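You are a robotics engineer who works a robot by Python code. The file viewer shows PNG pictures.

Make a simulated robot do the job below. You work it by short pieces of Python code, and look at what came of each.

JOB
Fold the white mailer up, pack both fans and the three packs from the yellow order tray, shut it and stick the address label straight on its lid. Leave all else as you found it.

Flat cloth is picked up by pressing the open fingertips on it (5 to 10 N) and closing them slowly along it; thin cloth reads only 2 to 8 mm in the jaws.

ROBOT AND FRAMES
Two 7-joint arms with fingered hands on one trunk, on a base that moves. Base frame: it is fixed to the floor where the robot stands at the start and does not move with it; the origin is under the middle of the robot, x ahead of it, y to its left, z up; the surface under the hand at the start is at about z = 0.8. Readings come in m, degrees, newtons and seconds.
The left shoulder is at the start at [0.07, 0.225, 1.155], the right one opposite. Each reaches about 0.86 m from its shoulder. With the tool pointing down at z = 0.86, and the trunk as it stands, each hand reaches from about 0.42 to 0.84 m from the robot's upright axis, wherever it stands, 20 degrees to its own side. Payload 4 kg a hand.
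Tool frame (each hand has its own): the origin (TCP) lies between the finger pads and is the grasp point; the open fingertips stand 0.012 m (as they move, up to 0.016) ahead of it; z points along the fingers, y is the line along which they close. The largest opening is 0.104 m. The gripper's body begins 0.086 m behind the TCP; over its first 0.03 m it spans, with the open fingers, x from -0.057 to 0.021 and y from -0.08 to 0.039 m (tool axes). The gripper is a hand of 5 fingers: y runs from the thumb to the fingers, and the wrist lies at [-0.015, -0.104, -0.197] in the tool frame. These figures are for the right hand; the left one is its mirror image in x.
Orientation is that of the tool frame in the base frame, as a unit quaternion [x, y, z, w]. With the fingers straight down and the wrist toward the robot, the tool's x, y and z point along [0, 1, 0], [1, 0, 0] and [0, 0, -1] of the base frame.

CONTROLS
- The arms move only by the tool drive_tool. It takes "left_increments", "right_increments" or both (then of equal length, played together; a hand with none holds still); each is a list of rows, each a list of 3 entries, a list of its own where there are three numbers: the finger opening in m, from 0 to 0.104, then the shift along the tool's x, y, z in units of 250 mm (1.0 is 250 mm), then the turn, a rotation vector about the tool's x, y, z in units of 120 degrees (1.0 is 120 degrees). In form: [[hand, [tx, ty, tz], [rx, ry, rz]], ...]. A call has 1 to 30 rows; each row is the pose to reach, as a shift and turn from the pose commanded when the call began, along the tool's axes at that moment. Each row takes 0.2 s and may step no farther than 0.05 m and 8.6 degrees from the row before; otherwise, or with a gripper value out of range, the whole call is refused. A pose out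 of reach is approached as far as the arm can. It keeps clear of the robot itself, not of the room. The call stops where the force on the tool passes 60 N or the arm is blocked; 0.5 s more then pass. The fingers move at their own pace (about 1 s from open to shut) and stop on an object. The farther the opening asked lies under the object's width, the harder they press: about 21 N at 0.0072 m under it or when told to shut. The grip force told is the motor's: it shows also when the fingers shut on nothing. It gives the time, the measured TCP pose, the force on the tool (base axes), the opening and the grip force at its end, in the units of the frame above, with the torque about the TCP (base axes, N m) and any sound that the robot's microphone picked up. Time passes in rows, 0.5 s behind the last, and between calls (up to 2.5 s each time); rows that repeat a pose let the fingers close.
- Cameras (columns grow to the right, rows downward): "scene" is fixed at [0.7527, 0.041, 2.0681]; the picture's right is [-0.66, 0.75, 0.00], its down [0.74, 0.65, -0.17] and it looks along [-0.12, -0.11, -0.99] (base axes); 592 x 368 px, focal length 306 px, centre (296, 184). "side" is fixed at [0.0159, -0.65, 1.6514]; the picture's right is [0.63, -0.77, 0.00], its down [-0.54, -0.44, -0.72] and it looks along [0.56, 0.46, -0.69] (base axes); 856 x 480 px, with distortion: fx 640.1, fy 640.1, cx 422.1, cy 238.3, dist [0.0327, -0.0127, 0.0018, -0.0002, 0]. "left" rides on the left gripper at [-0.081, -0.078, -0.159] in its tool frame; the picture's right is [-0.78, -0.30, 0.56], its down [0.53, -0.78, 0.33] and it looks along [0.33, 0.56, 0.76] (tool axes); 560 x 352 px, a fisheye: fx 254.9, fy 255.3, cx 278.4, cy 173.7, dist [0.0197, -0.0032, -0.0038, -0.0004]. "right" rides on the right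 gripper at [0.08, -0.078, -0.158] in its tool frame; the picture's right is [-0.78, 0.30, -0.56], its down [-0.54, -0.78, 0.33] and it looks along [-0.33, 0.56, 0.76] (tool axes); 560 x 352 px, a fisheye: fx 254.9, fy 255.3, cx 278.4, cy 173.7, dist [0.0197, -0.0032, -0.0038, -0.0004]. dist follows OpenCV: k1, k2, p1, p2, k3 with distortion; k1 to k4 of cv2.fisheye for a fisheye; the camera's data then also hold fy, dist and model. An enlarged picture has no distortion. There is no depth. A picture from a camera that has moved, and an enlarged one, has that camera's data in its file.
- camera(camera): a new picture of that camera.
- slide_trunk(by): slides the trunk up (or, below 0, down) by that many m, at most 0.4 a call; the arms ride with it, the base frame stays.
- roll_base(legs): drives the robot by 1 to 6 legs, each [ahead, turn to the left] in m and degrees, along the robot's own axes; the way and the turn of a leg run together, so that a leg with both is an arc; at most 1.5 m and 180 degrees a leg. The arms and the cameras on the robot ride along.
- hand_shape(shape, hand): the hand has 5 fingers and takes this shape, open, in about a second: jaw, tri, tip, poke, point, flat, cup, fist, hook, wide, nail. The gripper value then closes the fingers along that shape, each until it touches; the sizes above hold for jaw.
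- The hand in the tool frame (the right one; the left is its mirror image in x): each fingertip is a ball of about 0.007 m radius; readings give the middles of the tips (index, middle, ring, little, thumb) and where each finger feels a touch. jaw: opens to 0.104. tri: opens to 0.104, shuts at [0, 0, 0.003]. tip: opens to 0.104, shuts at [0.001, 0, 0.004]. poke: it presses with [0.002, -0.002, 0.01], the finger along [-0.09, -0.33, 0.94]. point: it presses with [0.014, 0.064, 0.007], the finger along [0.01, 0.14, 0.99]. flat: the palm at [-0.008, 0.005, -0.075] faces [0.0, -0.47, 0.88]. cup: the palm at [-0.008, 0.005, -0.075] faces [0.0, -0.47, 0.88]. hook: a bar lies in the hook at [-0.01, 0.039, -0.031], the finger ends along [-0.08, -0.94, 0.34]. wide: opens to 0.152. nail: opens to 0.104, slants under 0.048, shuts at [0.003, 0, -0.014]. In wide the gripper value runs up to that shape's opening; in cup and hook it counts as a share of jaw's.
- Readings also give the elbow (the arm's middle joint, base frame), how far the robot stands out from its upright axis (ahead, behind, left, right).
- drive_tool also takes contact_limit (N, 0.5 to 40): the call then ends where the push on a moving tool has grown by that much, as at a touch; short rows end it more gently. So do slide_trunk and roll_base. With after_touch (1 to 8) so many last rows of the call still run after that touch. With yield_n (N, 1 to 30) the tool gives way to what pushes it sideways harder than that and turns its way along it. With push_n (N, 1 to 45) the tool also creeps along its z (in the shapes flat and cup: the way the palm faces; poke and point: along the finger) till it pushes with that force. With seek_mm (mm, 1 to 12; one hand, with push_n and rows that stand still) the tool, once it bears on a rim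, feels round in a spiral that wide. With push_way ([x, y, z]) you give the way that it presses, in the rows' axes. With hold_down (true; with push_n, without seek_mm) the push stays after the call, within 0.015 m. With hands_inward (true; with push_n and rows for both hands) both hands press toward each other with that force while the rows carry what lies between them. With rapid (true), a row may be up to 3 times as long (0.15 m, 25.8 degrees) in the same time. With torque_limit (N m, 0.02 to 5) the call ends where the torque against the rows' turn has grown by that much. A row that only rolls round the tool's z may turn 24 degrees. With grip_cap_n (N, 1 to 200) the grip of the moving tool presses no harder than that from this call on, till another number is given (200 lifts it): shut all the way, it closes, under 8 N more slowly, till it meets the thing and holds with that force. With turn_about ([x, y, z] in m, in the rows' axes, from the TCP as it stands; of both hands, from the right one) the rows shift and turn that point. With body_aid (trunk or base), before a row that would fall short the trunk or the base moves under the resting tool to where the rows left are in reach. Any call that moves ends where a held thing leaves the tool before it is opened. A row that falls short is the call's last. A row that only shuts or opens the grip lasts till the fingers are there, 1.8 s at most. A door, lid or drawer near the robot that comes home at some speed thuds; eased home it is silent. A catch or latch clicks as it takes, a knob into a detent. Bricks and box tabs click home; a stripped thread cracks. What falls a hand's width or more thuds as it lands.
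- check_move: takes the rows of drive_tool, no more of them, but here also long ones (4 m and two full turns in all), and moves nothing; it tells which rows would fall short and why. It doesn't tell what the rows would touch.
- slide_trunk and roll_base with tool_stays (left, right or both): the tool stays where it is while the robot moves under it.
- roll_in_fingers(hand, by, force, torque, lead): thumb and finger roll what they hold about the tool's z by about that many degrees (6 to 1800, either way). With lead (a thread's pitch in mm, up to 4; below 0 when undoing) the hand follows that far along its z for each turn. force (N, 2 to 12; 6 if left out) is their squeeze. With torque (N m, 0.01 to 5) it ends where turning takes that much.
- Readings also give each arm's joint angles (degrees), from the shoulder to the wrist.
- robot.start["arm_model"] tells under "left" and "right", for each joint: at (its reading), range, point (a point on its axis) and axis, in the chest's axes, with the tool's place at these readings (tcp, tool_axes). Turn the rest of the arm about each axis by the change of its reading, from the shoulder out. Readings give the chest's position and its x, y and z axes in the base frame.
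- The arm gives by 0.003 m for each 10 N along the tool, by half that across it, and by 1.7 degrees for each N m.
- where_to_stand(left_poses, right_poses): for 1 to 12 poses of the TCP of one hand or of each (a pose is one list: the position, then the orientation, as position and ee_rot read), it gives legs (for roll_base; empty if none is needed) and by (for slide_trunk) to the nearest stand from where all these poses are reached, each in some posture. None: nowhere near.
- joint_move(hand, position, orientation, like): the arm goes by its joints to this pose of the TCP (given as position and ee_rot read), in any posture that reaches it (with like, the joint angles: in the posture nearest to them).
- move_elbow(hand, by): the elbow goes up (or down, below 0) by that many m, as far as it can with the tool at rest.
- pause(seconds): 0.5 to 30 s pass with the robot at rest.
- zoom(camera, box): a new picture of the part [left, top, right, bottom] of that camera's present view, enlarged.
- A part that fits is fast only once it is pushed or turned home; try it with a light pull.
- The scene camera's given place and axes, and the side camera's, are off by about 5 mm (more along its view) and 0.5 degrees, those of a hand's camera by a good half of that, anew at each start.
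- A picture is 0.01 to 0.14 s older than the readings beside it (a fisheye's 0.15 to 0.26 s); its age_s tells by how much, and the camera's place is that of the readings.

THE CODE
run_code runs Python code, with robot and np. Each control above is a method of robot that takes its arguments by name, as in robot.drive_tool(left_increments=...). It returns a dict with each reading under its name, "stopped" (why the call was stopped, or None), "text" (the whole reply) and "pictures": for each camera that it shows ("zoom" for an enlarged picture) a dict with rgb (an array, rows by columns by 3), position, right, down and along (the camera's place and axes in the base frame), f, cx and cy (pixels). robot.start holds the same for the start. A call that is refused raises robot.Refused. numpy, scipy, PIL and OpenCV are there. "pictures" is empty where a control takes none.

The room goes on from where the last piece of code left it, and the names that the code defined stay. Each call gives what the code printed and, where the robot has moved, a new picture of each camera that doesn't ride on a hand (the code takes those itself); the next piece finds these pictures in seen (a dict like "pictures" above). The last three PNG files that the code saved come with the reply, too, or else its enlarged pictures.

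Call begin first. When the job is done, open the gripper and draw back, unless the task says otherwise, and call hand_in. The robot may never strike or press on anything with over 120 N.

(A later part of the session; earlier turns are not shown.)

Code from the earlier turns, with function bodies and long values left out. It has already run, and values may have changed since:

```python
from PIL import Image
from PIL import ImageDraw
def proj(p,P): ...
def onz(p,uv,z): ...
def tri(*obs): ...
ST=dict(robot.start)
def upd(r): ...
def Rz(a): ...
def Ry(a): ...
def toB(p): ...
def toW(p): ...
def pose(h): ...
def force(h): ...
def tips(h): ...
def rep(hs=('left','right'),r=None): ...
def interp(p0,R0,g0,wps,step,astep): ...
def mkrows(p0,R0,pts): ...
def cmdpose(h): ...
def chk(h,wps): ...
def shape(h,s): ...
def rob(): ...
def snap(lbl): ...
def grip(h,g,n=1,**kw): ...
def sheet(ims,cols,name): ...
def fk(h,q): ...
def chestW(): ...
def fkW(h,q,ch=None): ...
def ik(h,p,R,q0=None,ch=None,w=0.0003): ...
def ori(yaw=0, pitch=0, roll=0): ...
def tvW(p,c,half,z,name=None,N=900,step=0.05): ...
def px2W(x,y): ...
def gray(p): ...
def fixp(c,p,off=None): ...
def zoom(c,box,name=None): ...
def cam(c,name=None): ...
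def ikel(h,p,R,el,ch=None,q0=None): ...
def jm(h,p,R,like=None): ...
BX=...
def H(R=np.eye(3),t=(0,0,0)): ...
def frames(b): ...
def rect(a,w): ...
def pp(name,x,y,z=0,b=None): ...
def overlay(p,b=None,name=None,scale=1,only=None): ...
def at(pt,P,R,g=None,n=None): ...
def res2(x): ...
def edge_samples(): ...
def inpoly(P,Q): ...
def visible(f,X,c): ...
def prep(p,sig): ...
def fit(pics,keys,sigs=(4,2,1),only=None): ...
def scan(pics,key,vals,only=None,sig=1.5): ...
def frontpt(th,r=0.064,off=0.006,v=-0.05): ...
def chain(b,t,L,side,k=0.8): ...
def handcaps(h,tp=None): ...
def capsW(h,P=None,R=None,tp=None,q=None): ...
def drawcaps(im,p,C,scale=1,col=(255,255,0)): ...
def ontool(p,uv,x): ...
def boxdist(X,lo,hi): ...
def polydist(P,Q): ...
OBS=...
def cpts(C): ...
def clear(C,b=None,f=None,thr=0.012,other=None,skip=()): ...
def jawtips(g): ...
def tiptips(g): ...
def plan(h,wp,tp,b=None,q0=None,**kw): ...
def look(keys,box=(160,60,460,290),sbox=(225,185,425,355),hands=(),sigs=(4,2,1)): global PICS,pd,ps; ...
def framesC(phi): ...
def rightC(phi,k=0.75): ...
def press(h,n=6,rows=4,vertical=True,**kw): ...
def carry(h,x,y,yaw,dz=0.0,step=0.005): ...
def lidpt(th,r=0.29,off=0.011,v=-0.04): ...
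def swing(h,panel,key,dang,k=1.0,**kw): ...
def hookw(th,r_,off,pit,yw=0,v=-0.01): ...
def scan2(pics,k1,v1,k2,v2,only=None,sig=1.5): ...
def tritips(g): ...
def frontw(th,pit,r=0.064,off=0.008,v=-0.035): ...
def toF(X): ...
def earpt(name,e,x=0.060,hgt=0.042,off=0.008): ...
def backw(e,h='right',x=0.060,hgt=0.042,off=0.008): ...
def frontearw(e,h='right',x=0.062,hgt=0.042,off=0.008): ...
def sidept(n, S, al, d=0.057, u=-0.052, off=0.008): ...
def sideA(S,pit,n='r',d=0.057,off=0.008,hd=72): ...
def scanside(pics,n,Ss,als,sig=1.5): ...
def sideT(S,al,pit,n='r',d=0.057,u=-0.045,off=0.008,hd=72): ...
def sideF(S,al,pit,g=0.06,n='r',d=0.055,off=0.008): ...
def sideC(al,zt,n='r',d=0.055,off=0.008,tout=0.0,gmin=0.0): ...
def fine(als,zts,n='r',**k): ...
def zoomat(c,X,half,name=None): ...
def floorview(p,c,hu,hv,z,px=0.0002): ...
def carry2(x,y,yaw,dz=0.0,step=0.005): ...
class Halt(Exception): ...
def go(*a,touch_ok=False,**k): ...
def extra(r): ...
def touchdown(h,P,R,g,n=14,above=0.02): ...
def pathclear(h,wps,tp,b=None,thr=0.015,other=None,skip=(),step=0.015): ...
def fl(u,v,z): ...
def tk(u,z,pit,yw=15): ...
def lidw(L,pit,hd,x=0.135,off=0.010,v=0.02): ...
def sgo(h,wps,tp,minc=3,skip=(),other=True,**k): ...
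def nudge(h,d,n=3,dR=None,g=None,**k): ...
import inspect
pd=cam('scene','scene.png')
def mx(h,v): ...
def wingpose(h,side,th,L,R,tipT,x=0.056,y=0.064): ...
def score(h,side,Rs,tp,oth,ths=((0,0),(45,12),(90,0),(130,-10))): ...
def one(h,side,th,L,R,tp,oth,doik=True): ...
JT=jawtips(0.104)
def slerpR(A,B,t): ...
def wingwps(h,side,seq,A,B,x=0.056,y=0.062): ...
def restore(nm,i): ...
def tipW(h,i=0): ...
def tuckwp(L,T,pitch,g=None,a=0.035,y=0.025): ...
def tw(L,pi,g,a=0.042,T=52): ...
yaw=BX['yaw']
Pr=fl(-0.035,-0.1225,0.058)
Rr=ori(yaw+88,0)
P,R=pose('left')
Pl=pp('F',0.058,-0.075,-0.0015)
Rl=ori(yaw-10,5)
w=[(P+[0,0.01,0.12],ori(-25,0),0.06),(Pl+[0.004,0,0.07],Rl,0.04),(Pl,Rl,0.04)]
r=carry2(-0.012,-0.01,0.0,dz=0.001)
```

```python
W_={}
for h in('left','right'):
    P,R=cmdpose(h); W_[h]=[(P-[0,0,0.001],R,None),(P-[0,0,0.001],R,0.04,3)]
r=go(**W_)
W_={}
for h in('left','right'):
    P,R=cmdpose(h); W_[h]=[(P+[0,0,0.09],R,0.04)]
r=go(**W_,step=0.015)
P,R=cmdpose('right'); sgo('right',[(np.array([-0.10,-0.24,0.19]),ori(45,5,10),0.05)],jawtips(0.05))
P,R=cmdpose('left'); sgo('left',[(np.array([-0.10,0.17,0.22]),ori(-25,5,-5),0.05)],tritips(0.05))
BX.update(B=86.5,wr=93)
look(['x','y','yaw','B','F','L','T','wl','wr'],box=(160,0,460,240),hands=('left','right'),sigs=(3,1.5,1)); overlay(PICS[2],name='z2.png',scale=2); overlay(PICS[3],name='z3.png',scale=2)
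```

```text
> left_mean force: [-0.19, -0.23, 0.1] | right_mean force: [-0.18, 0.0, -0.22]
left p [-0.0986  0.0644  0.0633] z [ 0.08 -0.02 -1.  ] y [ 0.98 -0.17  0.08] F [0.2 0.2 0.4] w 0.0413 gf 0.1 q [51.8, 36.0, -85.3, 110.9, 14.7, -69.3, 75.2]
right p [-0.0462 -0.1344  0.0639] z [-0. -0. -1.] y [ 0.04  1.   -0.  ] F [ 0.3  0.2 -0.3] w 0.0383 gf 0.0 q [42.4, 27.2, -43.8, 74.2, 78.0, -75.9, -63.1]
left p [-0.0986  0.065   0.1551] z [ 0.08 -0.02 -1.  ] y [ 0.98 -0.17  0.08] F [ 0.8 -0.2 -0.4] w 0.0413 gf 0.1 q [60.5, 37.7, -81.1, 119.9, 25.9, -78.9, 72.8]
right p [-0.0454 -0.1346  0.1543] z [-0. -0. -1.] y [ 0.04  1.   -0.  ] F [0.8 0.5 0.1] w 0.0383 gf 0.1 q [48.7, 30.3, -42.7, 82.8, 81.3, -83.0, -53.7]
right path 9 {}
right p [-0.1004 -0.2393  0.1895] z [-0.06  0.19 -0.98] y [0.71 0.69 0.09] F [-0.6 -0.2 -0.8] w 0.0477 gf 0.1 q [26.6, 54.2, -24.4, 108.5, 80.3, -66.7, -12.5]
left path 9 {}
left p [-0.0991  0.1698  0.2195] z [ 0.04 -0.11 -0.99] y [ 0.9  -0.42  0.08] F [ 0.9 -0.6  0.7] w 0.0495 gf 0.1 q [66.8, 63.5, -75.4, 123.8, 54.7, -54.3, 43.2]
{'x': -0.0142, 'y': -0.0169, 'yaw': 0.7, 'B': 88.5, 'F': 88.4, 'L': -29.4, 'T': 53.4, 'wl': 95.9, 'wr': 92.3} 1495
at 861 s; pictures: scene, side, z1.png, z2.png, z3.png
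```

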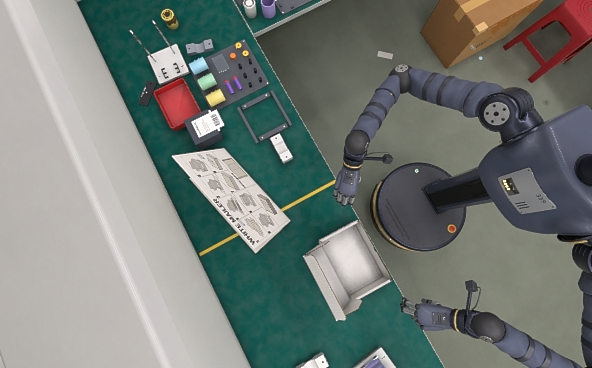

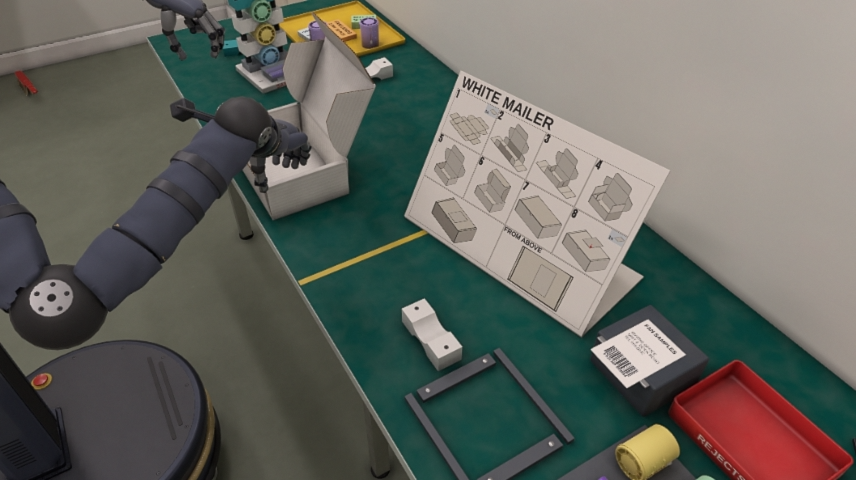

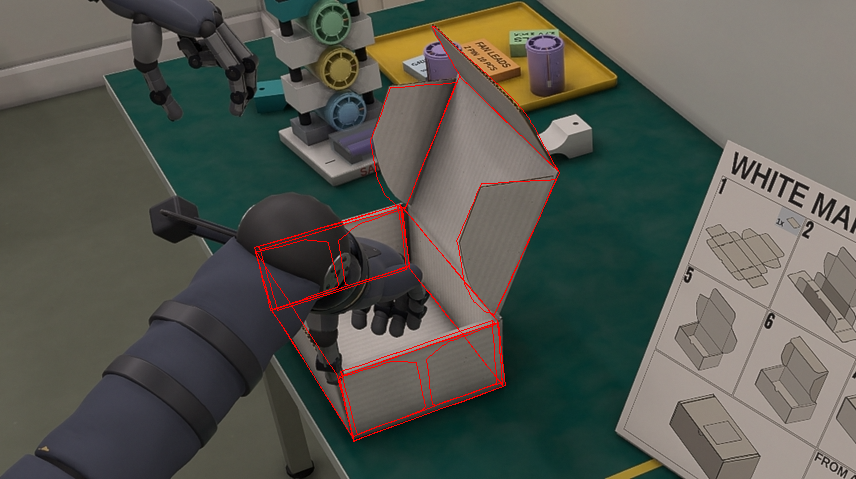

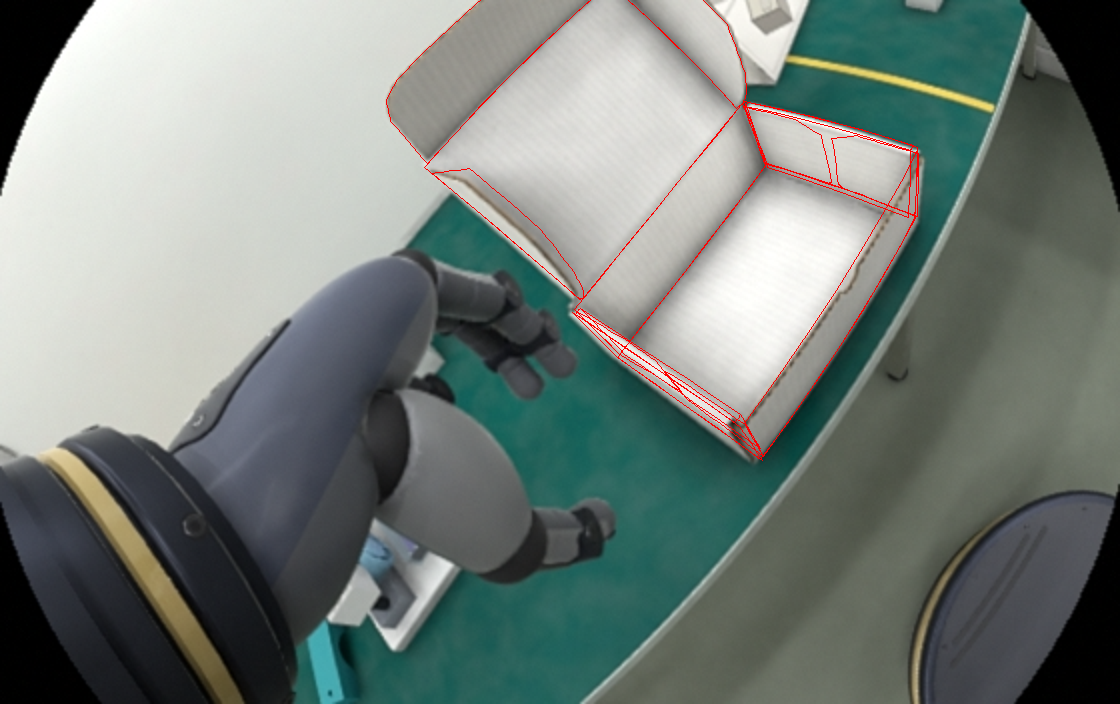

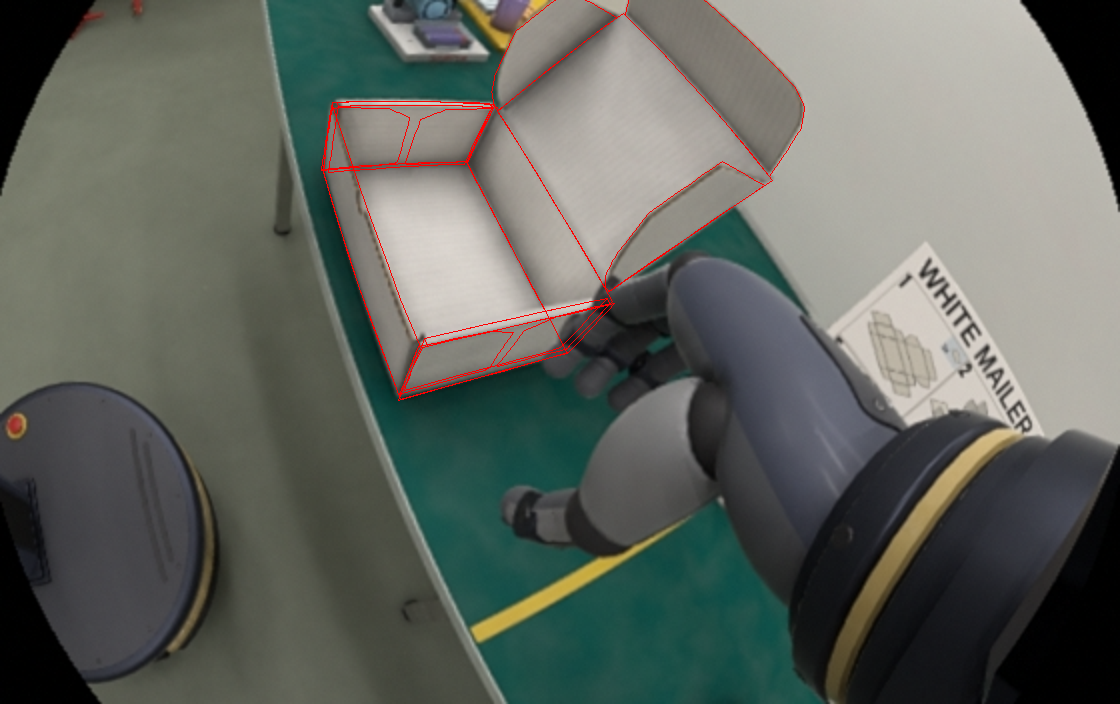

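```python
ps_=cam('side')
for nm,uv,z in[('leg1',(246,237),0),('leg2',(381,474),0),('tray_fr',(316,66),0.81),('tray_br',(406,42),0.81),('tray_bl',(357,1),0.81),('tray_fl',(281,21),0.81),('fan1base',(319,48),0.805),('fan2base',(370,44),0.805),('orange',(342,31),0.825),('green',(361,19),0.825),('blue',(307,34),0.825),('table_left_front',(147,38),0.8),('tealblk',(232,45),0.82)]:
    print(nm,toW(onz(ps_,uv,z)).round(3))
print(ST['stands out'],ST['trunk travel left (down, up)'],ST['chest position'],ST['robot x, y, heading'])
z=zoom('side',[200,0,360,100],'z1.png')
```

```text
leg1 [-0.013  0.732 -0.8  ]
leg2 [-0.001 -0.342 -0.8  ]
tray_fr [0.217 0.372 0.01 ]
tray_br [0.488 0.371 0.01 ]
tray_bl [0.487 0.682 0.01 ]
tray_fl [0.233 0.668 0.01 ]
fan1base [0.267 0.469 0.005]
fan2base [0.4   0.419 0.005]
orange [0.349 0.492 0.025]
green [0.429 0.534 0.025]
blue [0.257 0.524 0.025]
table_left_front [-0.129  0.774  0.   ]
tealblk [0.058 0.575 0.02 ]
[0.568, 0.27, 0.582, 0.568] [-0.762, 0.178] [0.1365, 0.4811, 1.2688] [0.1353, 0.4794, -21.1]
at 861 s; pictures: z1.png
```

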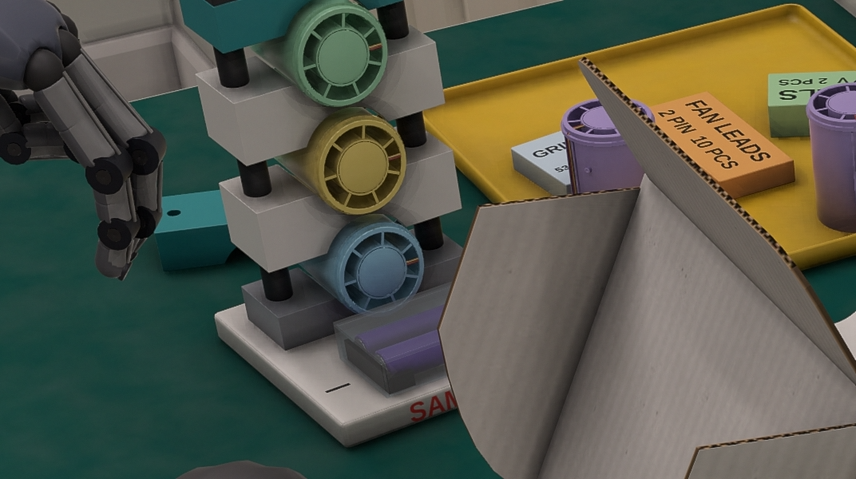

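```python
sc_=cam('scene')
for nm,uv,z in[('carton',(447,67),0),('carton2',(422,36),0),('carton3',(505,35),0),('stool',(530,80),0),('stool2',(507,45),0),('paper',(385,55),0),('shelf',(330,2),0.8),('shelf2',(255,38),0.8)]:
    print(nm,toW(onz(sc_,uv,z)).round(3))
for nm,uv in[('red',(27,88)),('skirt1',(2,78)),('skirt2',(150,56))]: print(nm,toW(onz(ps_,uv,0)).round(3))
shape('left','jaw')
w=[(np.array([-0.12,0.20,0.36]),ori(10,25),0.104),(np.array([-0.08,0.22,0.42]),ori(40,40),0.104)]
sgo('left',w,JT,minc=20)
pl=cam('left','z1.png')
```

```text
carton [-1.395 -0.758 -0.8  ]
carton2 [-1.366 -1.056 -0.8  ]
carton3 [-1.913 -0.773 -0.8  ]
stool [-1.868 -0.39  -0.8  ]
stool2 [-1.879 -0.699 -0.8  ]
paper [-1.045 -1.053 -0.8  ]
shelf [-0.5   -1.074  0.   ]
shelf2 [-0.109 -1.074  0.   ]
red [-0.587  2.29  -0.8  ]
skirt1 [-0.682  2.455 -0.8  ]
skirt2 [ 0.006  2.324 -0.8  ]
left path 16 {}
left hand would fall short: row 1 (row 1: joint 4 at its end (1 is at the shoulder); short by 0.01 m and 3.0 degrees; another posture of the arm reaches the last pose; with body_aid the robot looks for a place from which the rows are in reach)
Traceback (most recent call last):
  File "code135", line 7, in <module>
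    sgo('left',w,JT,minc=20)
    ~~~^^^^^^^^^^^^^^^^^^^^^
  File "code91", line 7, in sgo
    if 'every row' not in t: print(t); raise Halt('not in reach')
                                       ^^^^^^^^^^^^^^^^^^^^^^^^^^
Halt: not in reach
at 862 s; pictures: scene, side
```

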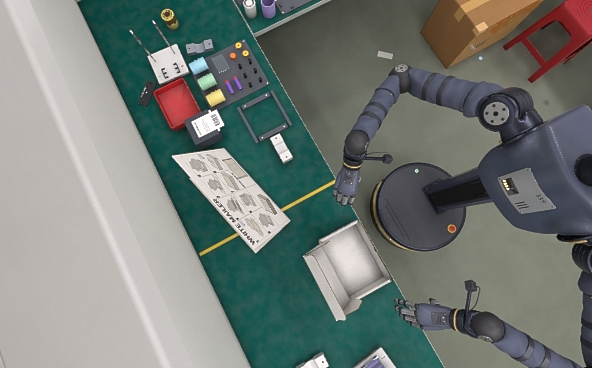

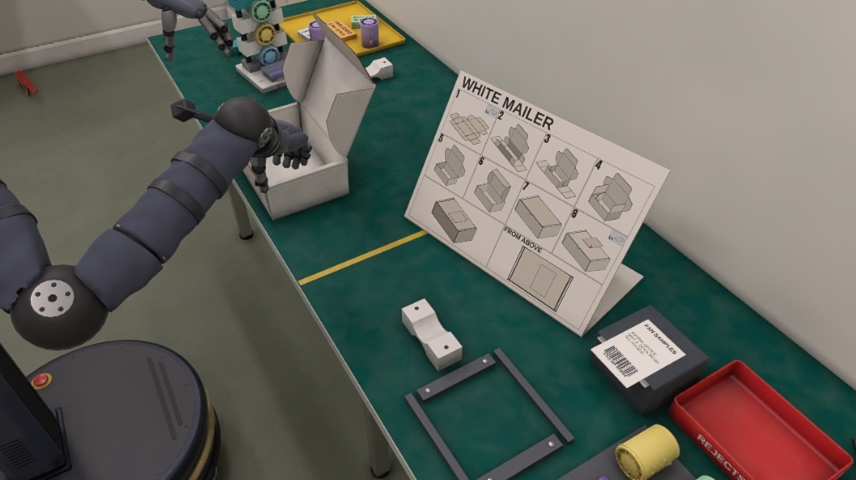

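```python
def legsim(legs,st=None):
    (x,y),h=st or rob(); out=[(x,y,h)]
    for d,t in legs:
        n=max(1,int(max(abs(d)/0.03,abs(t)/4))+1)
        for i in range(n):
            hm=np.radians(h+t/n/2); x+=d/n*np.cos(hm); y+=d/n*np.sin(hm); h+=t/n; out.append((x,y,h))
    return out
def basecheck(legs,extraC=(),thr=0.08):
    C=capsW('left')+capsW('right')+list(extraC); (x0,y0),h0=rob(); o=np.array([x0,y0,0]); worst={}; f=frames(BX)
    pts=legsim(legs)
    for x,y,h in pts:
        M=Rz(h-h0); t=np.array([x,y,0])
        for k,v in clear([(n,t+M@(a-o),t+M@(b-o),r) for n,a,b,r in C],f=f,thr=thr).items(): worst[k]=min(v,worst.get(k,999))
    worst=dict(sorted(worst.items(),key=lambda kv:kv[1])[:6]); print('base end',np.round(pts[-1],3),'max u',round(max(p[0] for p in pts),3),worst); return min([999]+list(worst.values()))
def wrap(a): return (a+180)%360-180
def legsto(x,y,h,back=False,st=None):
    (x0,y0),h0=st or rob(); d=np.hypot(x-x0,y-y0); a=np.degrees(np.arctan2(y-y0,x-x0))
    if back: a=wrap(a+180); d=-d
    return [[0,float(wrap(a-h0))],[float(d),0],[0,float(wrap(h-a))]]
def roll(legs,minc=30,extraC=(),**kw):
    legs=[l for l in legs if abs(l[0])>0.003 or abs(l[1])>0.4]
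    if basecheck(legs,extraC)<minc: raise Halt('sweep too tight')
    r=upd(robot.roll_base(legs=legs,**kw)); print('robot',rob(),r['stopped'],extra(r))
    if r['stopped']: raise Halt(r['stopped'])
    return r
basecheck([[-0.3,0]])
```

```text
base end [-0.898 -0.006 -0.3  ] max u -0.598 {}
at 862 s; pictures: none, as the robot has not moved
```

```python
roll([[-0.30,0]])
def RF(a,l,z):
    (x,y),h=rob(); return np.array([x,y,0])+Rz(h)@np.array([a,l,z])
def RO(yaw,pitch=0,roll=0): return ori(rob()[1]+yaw,pitch,roll)
wl_=[(RF(0.56,0.22,0.22),RO(-25,5),0.104),(RF(0.54,0.30,0.24),RO(-25,8),0.104)]
wr_=[(RF(0.52,-0.36,0.18),RO(20,8,5),0.05),(RF(0.44,-0.55,0.16),RO(-10,8,5),0.05),(RF(0.27,-0.66,0.14),RO(-40,8,5),0.05)]
print(chk('left',wl_)); print(chk('right',wr_))
```

```text
base end [-0.898 -0.006 -0.3  ] max u -0.598 {}
robot (array([-0.8938, -0.0053]), -0.1999999999999993) None 
every row is in reach
left fingertips at the last pose, as now bent (base frame): [[0.509, 0.627, 1.044], [0.522, 0.639, 1.043], [0.534, 0.65, 1.047], [0.54, 0.665, 1.065], [0.431, 0.716, 1.03]]
every row is in reach
right fingertips at the last pose, as now bent (base frame): [[-0.104, -0.151, 0.942], [-0.118, -0.16, 0.941], [-0.134, -0.168, 0.942], [-0.147, -0.175, 0.954], [-0.139, -0.098, 0.933]]
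at 864 s; pictures: scene, side
```

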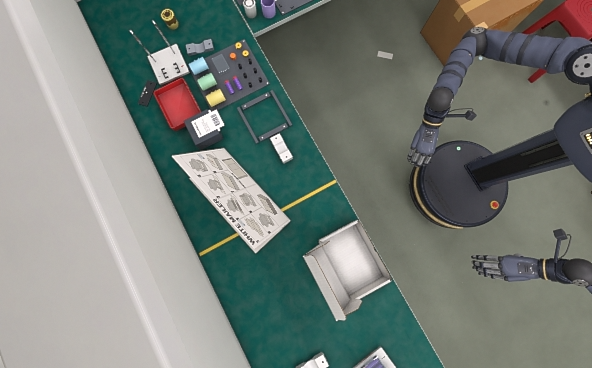

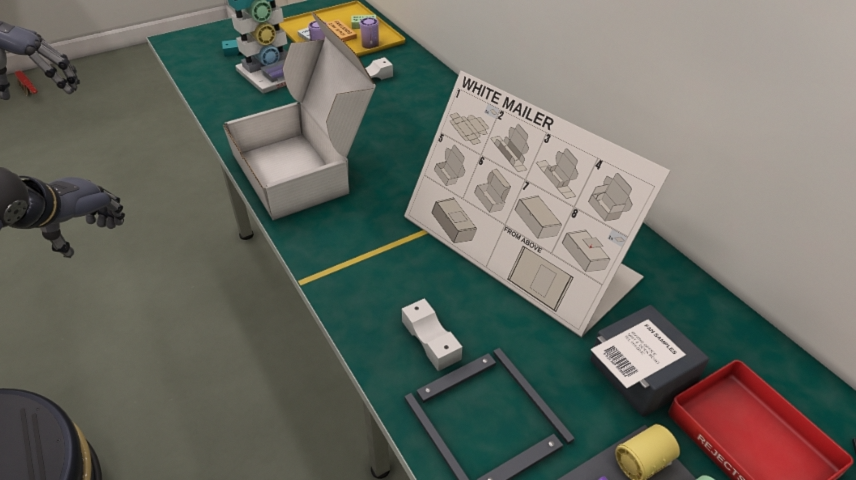

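```python
r=go(left=wl_,right=wr_,step=0.035)
roll([[0,88],[0.47,0],[0,-88]])
roll([[0.28,0]])
pl=cam('left','z1.png')
```

```text
left p [-0.3507  0.2939  0.2405] z [ 0.12 -0.06 -0.99] y [ 0.9  -0.42  0.14] F [-1.  -0.3 -1. ] w 0.1038 gf 0.1 q [67.3, 74.5, -72.5, 111.5, 71.8, -44.3, 16.0]
right p [-0.627  -0.6668  0.1413] z [ 0.16 -0.03 -0.99] y [ 0.75 -0.65  0.14] F [-0.  -0.2 -0.4] w 0.0477 gf 0.0 q [-47.6, 36.1, 59.3, 108.0, 51.8, -52.7, 14.9]
base end [-0.876  0.464 -0.2  ] max u -0.876 {'f2-F': 63, 'f1-F': 66, 'f2-Al': 68, 'f2-Sl': 69, 'f3-F': 70, 'f2-eFl': 71}
robot (array([-0.8775,  0.466 ]), 0.1999999999999993) None 
base end [-0.597  0.467  0.2  ] max u -0.597 {}
robot (array([-0.602 ,  0.4662]), 0.10000000000000142) None
at 881 s; pictures: scene, side, z1.png
```

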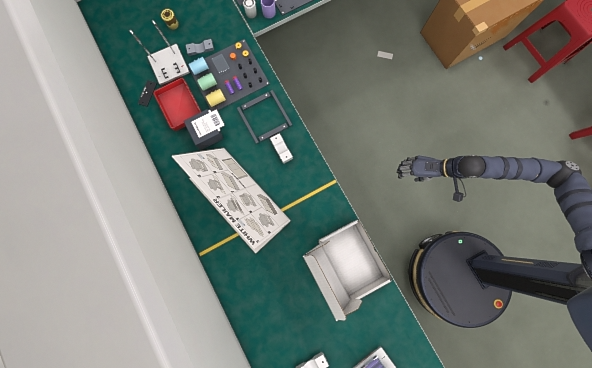

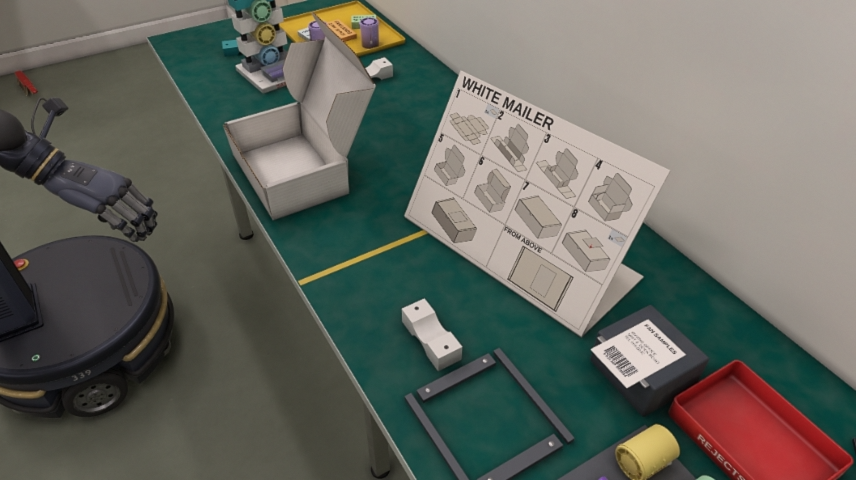

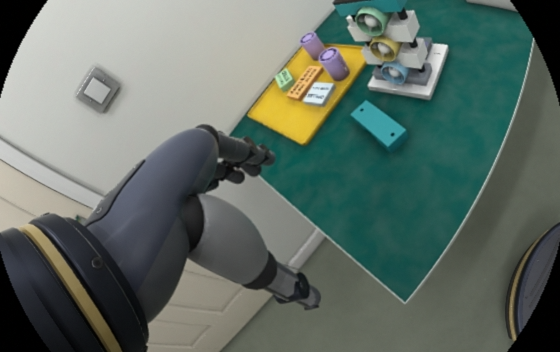

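```python
sgo('left',[(RF(0.56,0.30,0.30),RO(-25,32),0.104)],JT,minc=20)
pA=cam('left','z1.png'); pAz=zoomat('left',np.array([0.13,0.42,0.16]),110,'z2.png')
roll([[0.21,0]])
pB=cam('left','z3.png')
```

```text
left path 5 {}
left p [-0.0396  0.7659  0.3005] z [ 0.48 -0.22 -0.85] y [ 0.77 -0.36  0.53] F [ 0.2  0.4 -0.5] w 0.1038 gf 0.1 q [59.7, 82.6, -68.3, 117.1, 53.1, -17.5, 31.6]
px [430.  98.]
base end [-0.392  0.467  0.1  ] max u -0.392 {'th-Sr': 65, 'th-F': 66, 'th-Ar': 67, 'th-eFr': 69, 'th-Ir': 71, 'f0-Sr': 78}
robot (array([-0.3918,  0.4683]), 0.10000000000000142) None
at 884 s; pictures: scene, side, z1.png, z2.png, z3.png
```

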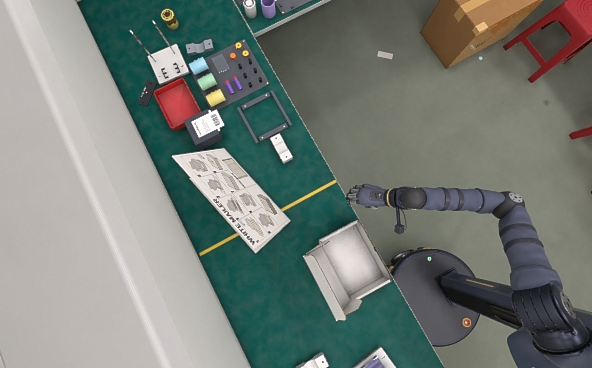

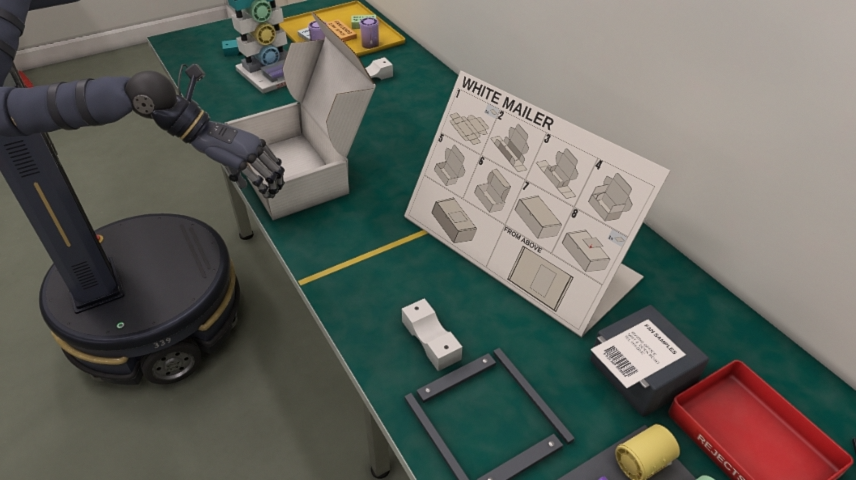

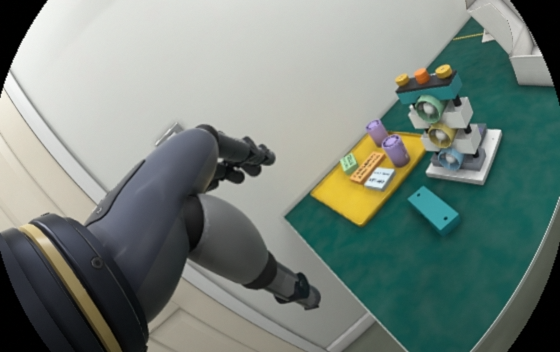

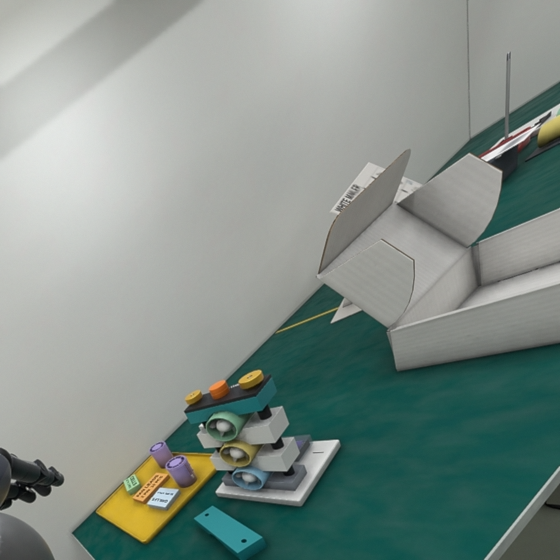

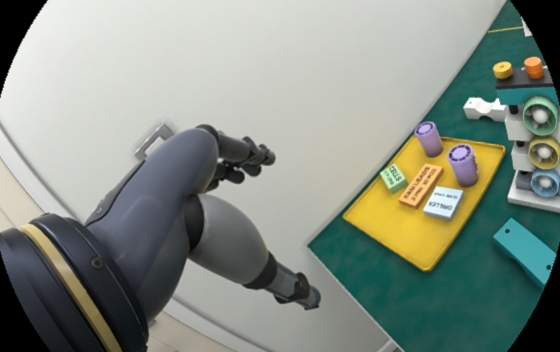

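```python
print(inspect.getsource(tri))
for nm,a,b in[('knob_far',(402,78),(503,68)),('orange',(421,72),(533,63)),('tableback',(284,216),(307,246))]:
    print(nm,toW(tri((pA,a),(pB,b))).round(3))
for uv in[(427,177),(484,185),(502,130)]: print('base',toW(onz(pA,uv,0.812)).round(3))
for uv in[(407,194),(422,185),(459,214),(440,229)]: print('teal',toW(onz(pA,uv,0.825)).round(3))
sgo('right',[(RF(0.17,-0.68,0.14),RO(-50,8,5),0.05)],jawtips(0.05),minc=20)
sgo('left',[(np.array([0.22,0.70,0.22]),ori(-40,12),0.104),(np.array([0.27,0.66,0.17]),ori(-50,0),0.104)],JT,minc=20)
pC=cam('left','z1.png')
```

```text
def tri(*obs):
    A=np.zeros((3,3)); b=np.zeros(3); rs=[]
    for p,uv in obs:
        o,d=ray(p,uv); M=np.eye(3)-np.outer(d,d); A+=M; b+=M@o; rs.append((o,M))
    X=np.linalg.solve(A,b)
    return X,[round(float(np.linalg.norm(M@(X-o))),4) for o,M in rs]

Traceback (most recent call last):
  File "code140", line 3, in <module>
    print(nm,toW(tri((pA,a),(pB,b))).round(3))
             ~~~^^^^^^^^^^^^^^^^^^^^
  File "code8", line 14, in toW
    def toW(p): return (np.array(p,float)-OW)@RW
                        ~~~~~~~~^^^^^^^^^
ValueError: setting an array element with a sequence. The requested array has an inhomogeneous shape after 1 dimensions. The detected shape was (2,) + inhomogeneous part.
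at 884 s; pictures: none, as the robot has not moved
```

```python
def triW(*o):
    X,e=tri(*o); return toW(X).round(4),e
for nm,a,b in[('knob_far',(402,78),(503,68)),('orange',(421,72),(533,63)),('tableback',(284,216),(307,246))]:
    print(nm,triW((pA,a),(pB,b)))
for uv in[(427,177),(484,185),(502,130)]: print('base',toW(onz(pA,uv,0.812)).round(3))
for uv in[(407,194),(422,185),(459,214),(440,229)]: print('teal',toW(onz(pA,uv,0.825)).round(3))
sgo('right',[(RF(0.17,-0.68,0.14),RO(-50,8,5),0.05)],jawtips(0.05),minc=20)
sgo('left',[(np.array([0.22,0.70,0.22]),ori(-40,12),0.104),(np.array([0.27,0.66,0.17]),ori(-50,0),0.104)],JT,minc=20)
pC=cam('left','z1.png')
```

```text
knob_far (array([0.1662, 0.4294, 0.2164]), [0.0005, 0.0005])
orange (array([0.1196, 0.4208, 0.2188]), [0.0, 0.0])
tableback (array([ 0.5446,  0.7867, -0.0135]), [0.0018, 0.0018])
base [0.156 0.499 0.012]
base [0.021 0.477 0.012]
base [0.049 0.321 0.012]
teal [0.158 0.563 0.025]
teal [0.14  0.53  0.025]
teal [0.024 0.56  0.025]
teal [0.038 0.601 0.025]
right path 8 {}
right p [-0.2246 -0.2117  0.1419] z [ 0.16 -0.05 -0.99] y [ 0.63 -0.77  0.14] F [0.3 0.1 0.6] w 0.0477 gf 0.1 q [-48.0, 22.5, 71.5, 109.5, 54.3, -56.7, 6.3]
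left path 14 {}
left p [0.2692 0.66   0.1712] z [-0.  0. -1.] y [ 0.64 -0.77 -0.  ] F [-0.9  0.5  0.3] w 0.1038 gf 0.1 q [71.7, 39.3, -76.9, 70.5, 91.3, -52.3, -25.7]
at 887 s; pictures: scene, side, z1.png
```

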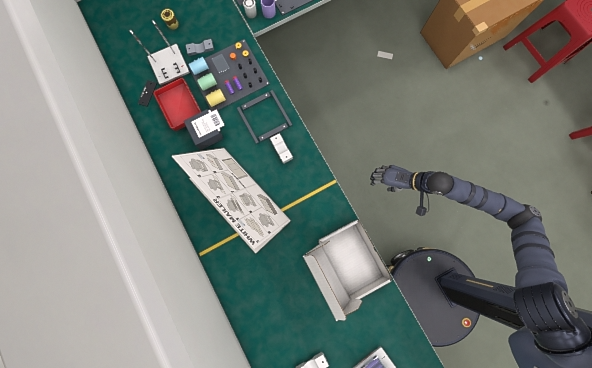

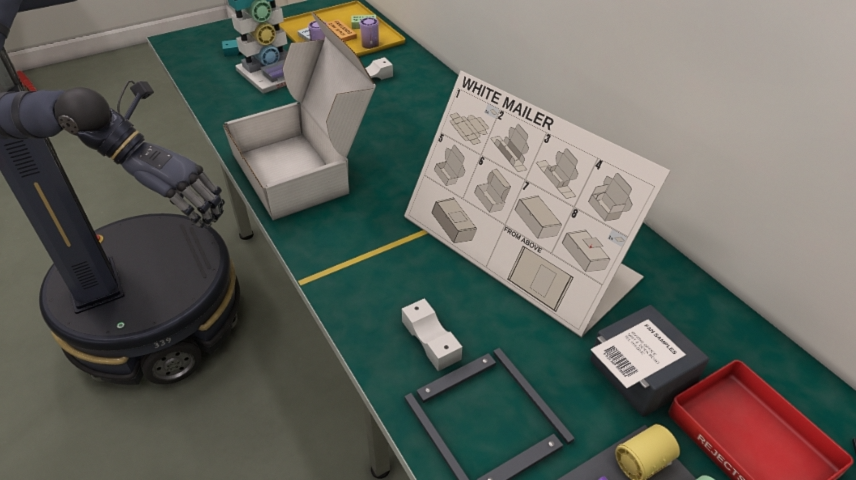

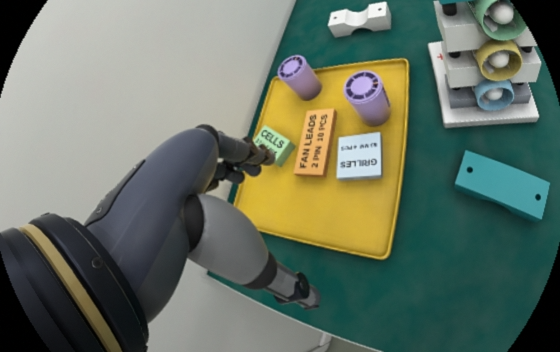

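```python
OBS['stand']=((0.02,0.32,0),(0.195,0.50,0.235)); OBS['teal']=((0.02,0.53,0),(0.16,0.605,0.04)); OBS['wall']=((0.535,-2,0),(0.6,2,2))
q1=zoom('left',[245,45,405,205],'z1.png')
sgo('left',[(np.array([0.40,0.66,0.19]),ori(-50,0),0.104)],JT,minc=20)
q2=zoomat('left',np.array([0.35,0.49,0.03]),85,'z2.png')
print(q1['rgb'].shape,q2['rgb'].shape)
```

```text
left path 9 {}
left hand would fall short: row 1 (row 1: the arm is stretched; short by 0.032 m and 0.0 degrees; no clear posture reaches the last pose from here; it does with the base 0.1 m ahead and 0.0 to the left; it does with the tool turned by [10.0, -28.0, 0.0] degrees about the base axes; with body_aid the robot looks for a place from which the rows are in reach)
Traceback (most recent call last):
  File "code142", line 3, in <module>
    sgo('left',[(np.array([0.40,0.66,0.19]),ori(-50,0),0.104)],JT,minc=20)
    ~~~^^^^^^^^^^^^^^^^^^^^^^^^^^^^^^^^^^^^^^^^^^^^^^^^^^^^^^^^^^^^^^^^^^^
  File "code91", line 7, in sgo
    if 'every row' not in t: print(t); raise Halt('not in reach')
                                       ^^^^^^^^^^^^^^^^^^^^^^^^^^
Halt: not in reach
at 887 s; pictures: scene, side, z1.png
```

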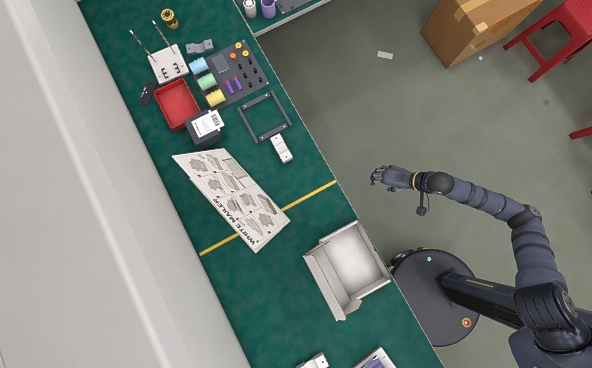

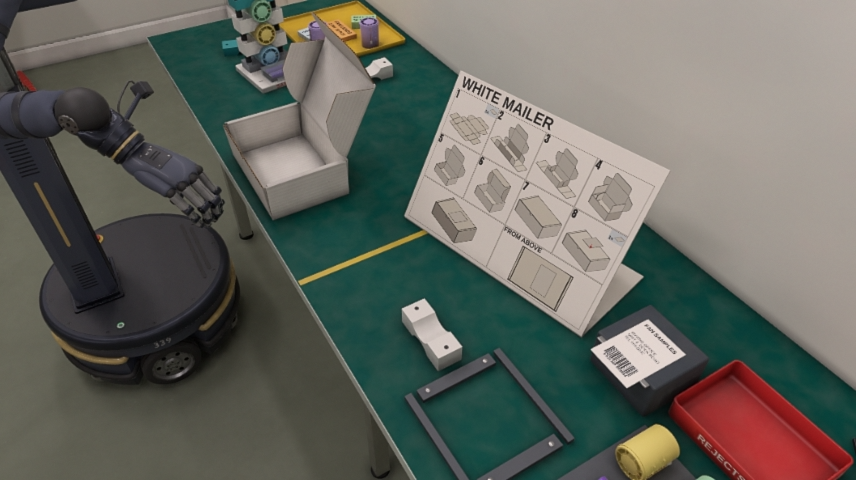

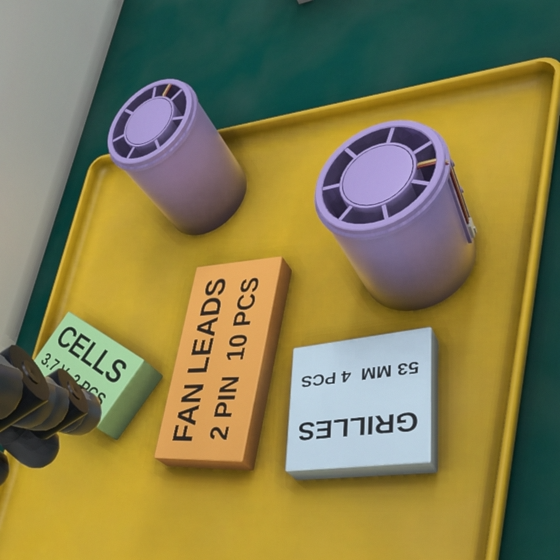

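```python
roll([[0,-10],[0.065,0]])
print(pose('left')[0])
sgo('left',[(np.array([0.41,0.66,0.17]),ori(-50,0),0.104)],JT,minc=20)
q2=zoomat('left',np.array([0.35,0.49,0.03]),85,'z2.png')
print(q1['rgb'].shape,q2['rgb'].shape)
```

```text
base end [-0.328  0.457 -9.9  ] max u -0.328 {}
robot (array([-0.3268,  0.4571]), -9.8) None 
[0.3536 0.5342 0.1701]
left path 10 {}
left p [0.4119 0.661  0.1692] z [-0.  0. -1.] y [ 0.64 -0.77 -0.  ] F [ 1.3 -0.4 -0.5] w 0.1038 gf 0.1 q [72.0, 42.7, -73.0, 53.3, 98.9, -55.1, -39.0]
px [414. 118.]
(560, 560, 3) (560, 560, 3)
at 891 s; pictures: scene, side, z2.png
```

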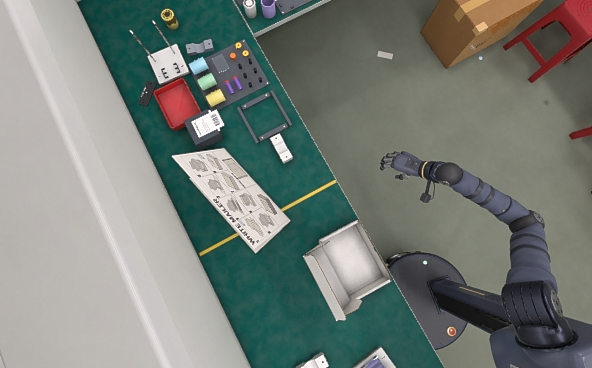

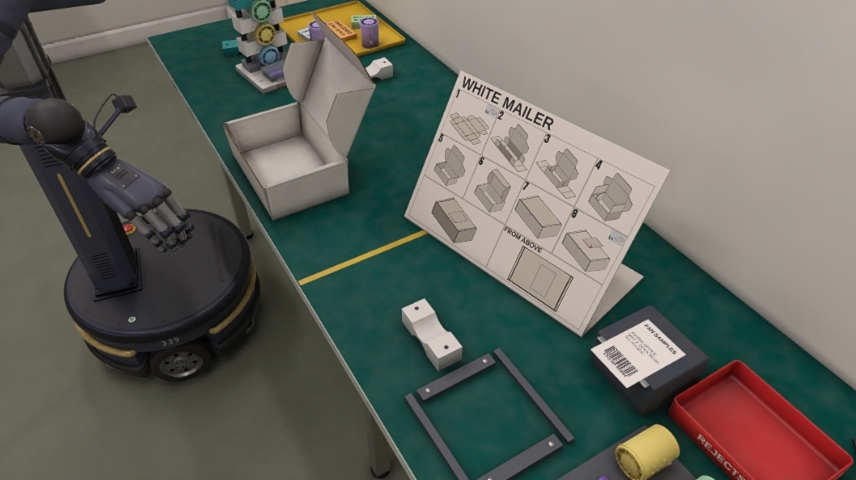

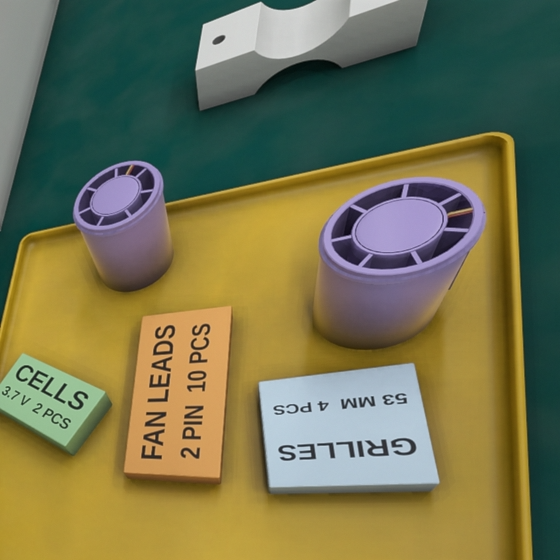

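```python
pairs={'fan1':((379,175),(399,225)),'fan2':((149,122),(115,197)),
'o1':((197,267),(144,316)),'o2':((281,257),(232,306)),'o3':((243,461),(221,478)),'o4':((155,458),(124,473)),
'b1':((293,349),(259,381)),'b2':((431,327),(414,363)),'b3':((434,462),(440,484)),'b4':((285,470),(268,487)),
'g1':((70,312),(24,353)),'g2':((143,360),(105,391)),'g3':((97,428),(65,447))}
PTS={}
for k,(a,b) in pairs.items():
    PTS[k],e=triW((q1,a),(q2,b)); print(k,PTS[k],e)
for p,n in((q1,'q1'),(q2,'q2')):
    print(n,toW(p['position']).round(3))
for uv in[(75,213),(163,178),(128,161),(105,232)]: print(toW(onz(q2,uv,0.8+PTS['fan2'][2])).round(4))
for uv in[(319,248),(486,208),(420,177),(380,277)]: print(toW(onz(q2,uv,0.8+PTS['fan1'][2])).round(4))
```

```text
fan1 [0.269 0.471 0.075] [0.0015, 0.0015]
fan2 [0.3948 0.4208 0.076 ] [0.0008, 0.0008]
o1 [0.3786 0.4748 0.0254] [0.0012, 0.0012]
o2 [0.3312 0.4723 0.0249] [0.0014, 0.0014]
o3 [0.3251 0.5784 0.0237] [0.0012, 0.0012]
o4 [0.3742 0.5811 0.0224] [0.0012, 0.0012]
b1 [0.3137 0.5214 0.024 ] [0.0018, 0.0018]
b2 [0.2541 0.511  0.023 ] [0.0014, 0.0014]
b3 [0.2435 0.5698 0.0201] [0.0012, 0.0012]
b4 [0.3045 0.5802 0.0221] [0.0012, 0.0012]
g1 [0.4533 0.5017 0.0311] [0.0013, 0.0013]
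g2 [0.3918 0.5315 0.0314] [0.0015, 0.0015]
g3 [0.4102 0.5701 0.0296] [0.0013, 0.0013]
q1 [0.16  0.668 0.325]
q2 [0.301 0.666 0.326]
[0.4185 0.4255 0.076 ]
[0.3693 0.4134 0.076 ]
[0.3917 0.3935 0.076 ]
[0.3966 0.4449 0.076 ]
[0.2952 0.4757 0.075 ]
[0.2439 0.4667 0.075 ]
[0.2632 0.4452 0.075 ]
[0.2738 0.4947 0.075 ]
at 891 s; pictures: none, as the robot has not moved
```

```python
IT={'fan1':dict(c=[0.269,0.471],yaw=0,s=(0.052,0.052,0.072),z0=0.0035,cyl=1),
    'fan2':dict(c=[0.394,0.420],yaw=0,s=(0.052,0.052,0.072),z0=0.0035,cyl=1),
    'orange':dict(c=[0.3523,0.5267],yaw=2.8,s=(0.048,0.106,0.020),z0=0.0035),
    'blue':dict(c=[0.279,0.5456],yaw=9.7,s=(0.061,0.060,0.019),z0=0.0035),
    'green':dict(c=[0.432,0.536],yaw=-25.7,s=(0.068,0.043,0.027),z0=0.0035)}
if '_clear0' not in globals(): _clear0=clear
def itemdist(X,it):
    L_=(X-np.r_[it['c'],it['z0']+it['s'][2]/2])@Rz(it['yaw']); h=np.array(it['s'])/2
    if it.get('cyl'): d=np.c_[np.hypot(L_[:,0],L_[:,1])-h[0],np.abs(L_[:,2])-h[2]]
    else: d=np.abs(L_)-h
    return np.linalg.norm(np.maximum(d,0),axis=1)+np.minimum(d.max(1),0)
def clear(C,b=None,f=None,thr=0.012,other=None,skip=()):
    out=_clear0(C,b,f,thr,other,skip); X,r,n=cpts(C); n=np.array(n)
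    for k,it in IT.items():
        if k in skip: continue
        d=itemdist(X,it)-r
        for nm in set(n):
            m=d[n==nm].min()
            if m<thr: out[str(nm)+'-'+k]=int(round(m*1000))
    return dict(sorted(out.items(),key=lambda kv:kv[1]))
def drawitems(p,name,scale=1):
    im=Image.fromarray(p['rgb']); im=im.resize((im.width*scale,im.height*scale),Image.BICUBIC); d=ImageDraw.Draw(im)
    for k,it in IT.items():
        h=np.array(it['s'])/2
        if it.get('cyl'): a=np.linspace(0,2*np.pi,33); Q=np.c_[np.cos(a),np.sin(a)]*h[0]
        else: Q=np.array([[1,1],[1,-1],[-1,-1],[-1,1],[1,1.]])*h[:2]
        for z,col in((it['z0'],(0,0,255)),(it['z0']+it['s'][2],(255,0,0))):
            X=np.c_[Q,np.zeros(len(Q))]@Rz(it['yaw']).T+np.r_[it['c'],z]
            d.line([tuple(x) for x in proj(p,toB(X))*scale],fill=col,width=1)
    im.save(name)
drawitems(q2,'z1.png',2); drawitems(q1,'z2.png',2)
print('fan1'); plan('left',(np.array([0.269,0.471,0.055]),ori(-78,0,0),None),tritips(0.075),thr=0.03)
print('fan aside'); plan('left',(np.array([0.41,0.635,0.055]),ori(-60,0,0),None),tritips(0.075),thr=0.03)
print('blue'); plan('left',(np.array([0.279,0.5456,0.018]),ori(-80.3,0,-10),None),tritips(0.075),thr=0.03,skip=('fan1',))
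print('orange'); plan('left',(np.array([0.3535,0.505,0.018]),ori(2.8,0,-10),None),tritips(0.06),thr=0.03,skip=('fan1','blue'))
print('green'); plan('left',(np.array([0.432,0.536,0.02]),ori(-25.7,0,-10),None),tritips(0.082),thr=0.03,skip=('fan1','blue','orange'))
print('fan2'); plan('left',(np.array([0.394,0.42,0.055]),ori(-25,0,0),None),tritips(0.075),thr=0.03,skip=('fan1','blue','orange','green'))
```

```text
fan1
left [0.269 0.471 0.055] q [ 60.  35. -80.  74.  92. -45. -40.]  {'f2-fan1': 6, 'th-fan1': 11, 'cam-stand': 12, 'f0-fan1': 12, 'f1-fan1': 12, 'f3-fan1': 17, 'th-blue': 22}
fan aside
left [0.41  0.635 0.055] q [ 64.  28. -67.  28. 106. -55. -68.]  {'f0-green': 26}
blue
left [0.279 0.546 0.018] q [ 56.  33. -72.  54. 108. -60. -64.]  {'f1-table': 5, 'th-blue': 7, 'th-table': 8, 'f0-blue': 8, 'f1-blue': 8, 'f0-table': 9, 'f2-blue': 17, 'f2-orange': 20, 'f1-orange': 23, 'f3-orange': 24, 'f3-blue': 26}
orange
left [0.354 0.505 0.018] q [ 44.  26. -57.  71.  23. -54.  61.]  {'f1-green': -1, 'f1-table': 5, 'th-orange': 5, 'f0-orange': 6, 'f1-orange': 6, 'th-table': 8, 'f0-table': 9, 'f2-orange': 16, 'f2-green': 16, 'f0-green': 17, 'f3-orange': 23, 'fore-stand': 26}
green
left [0.432 0.536 0.02 ] q [ 63.  17. -76.  25.  96. -35. -19.]  {'th-green': 6, 'f1-table': 7, 'f0-green': 7, 'f1-green': 7, 'th-table': 10, 'f0-table': 11, 'f2-green': 13, 'f3-green': 25}
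fan2
left [0.394 0.42  0.055] q [ 63.  14. -77.  50.  49. -44.  29.]  {'f2-fan2': 6, 'th-fan2': 11, 'f0-fan2': 12, 'f1-fan2': 12, 'f3-fan2': 17, 'fore-stand': 24}
at 891 s; pictures: z1.png, z2.png
```

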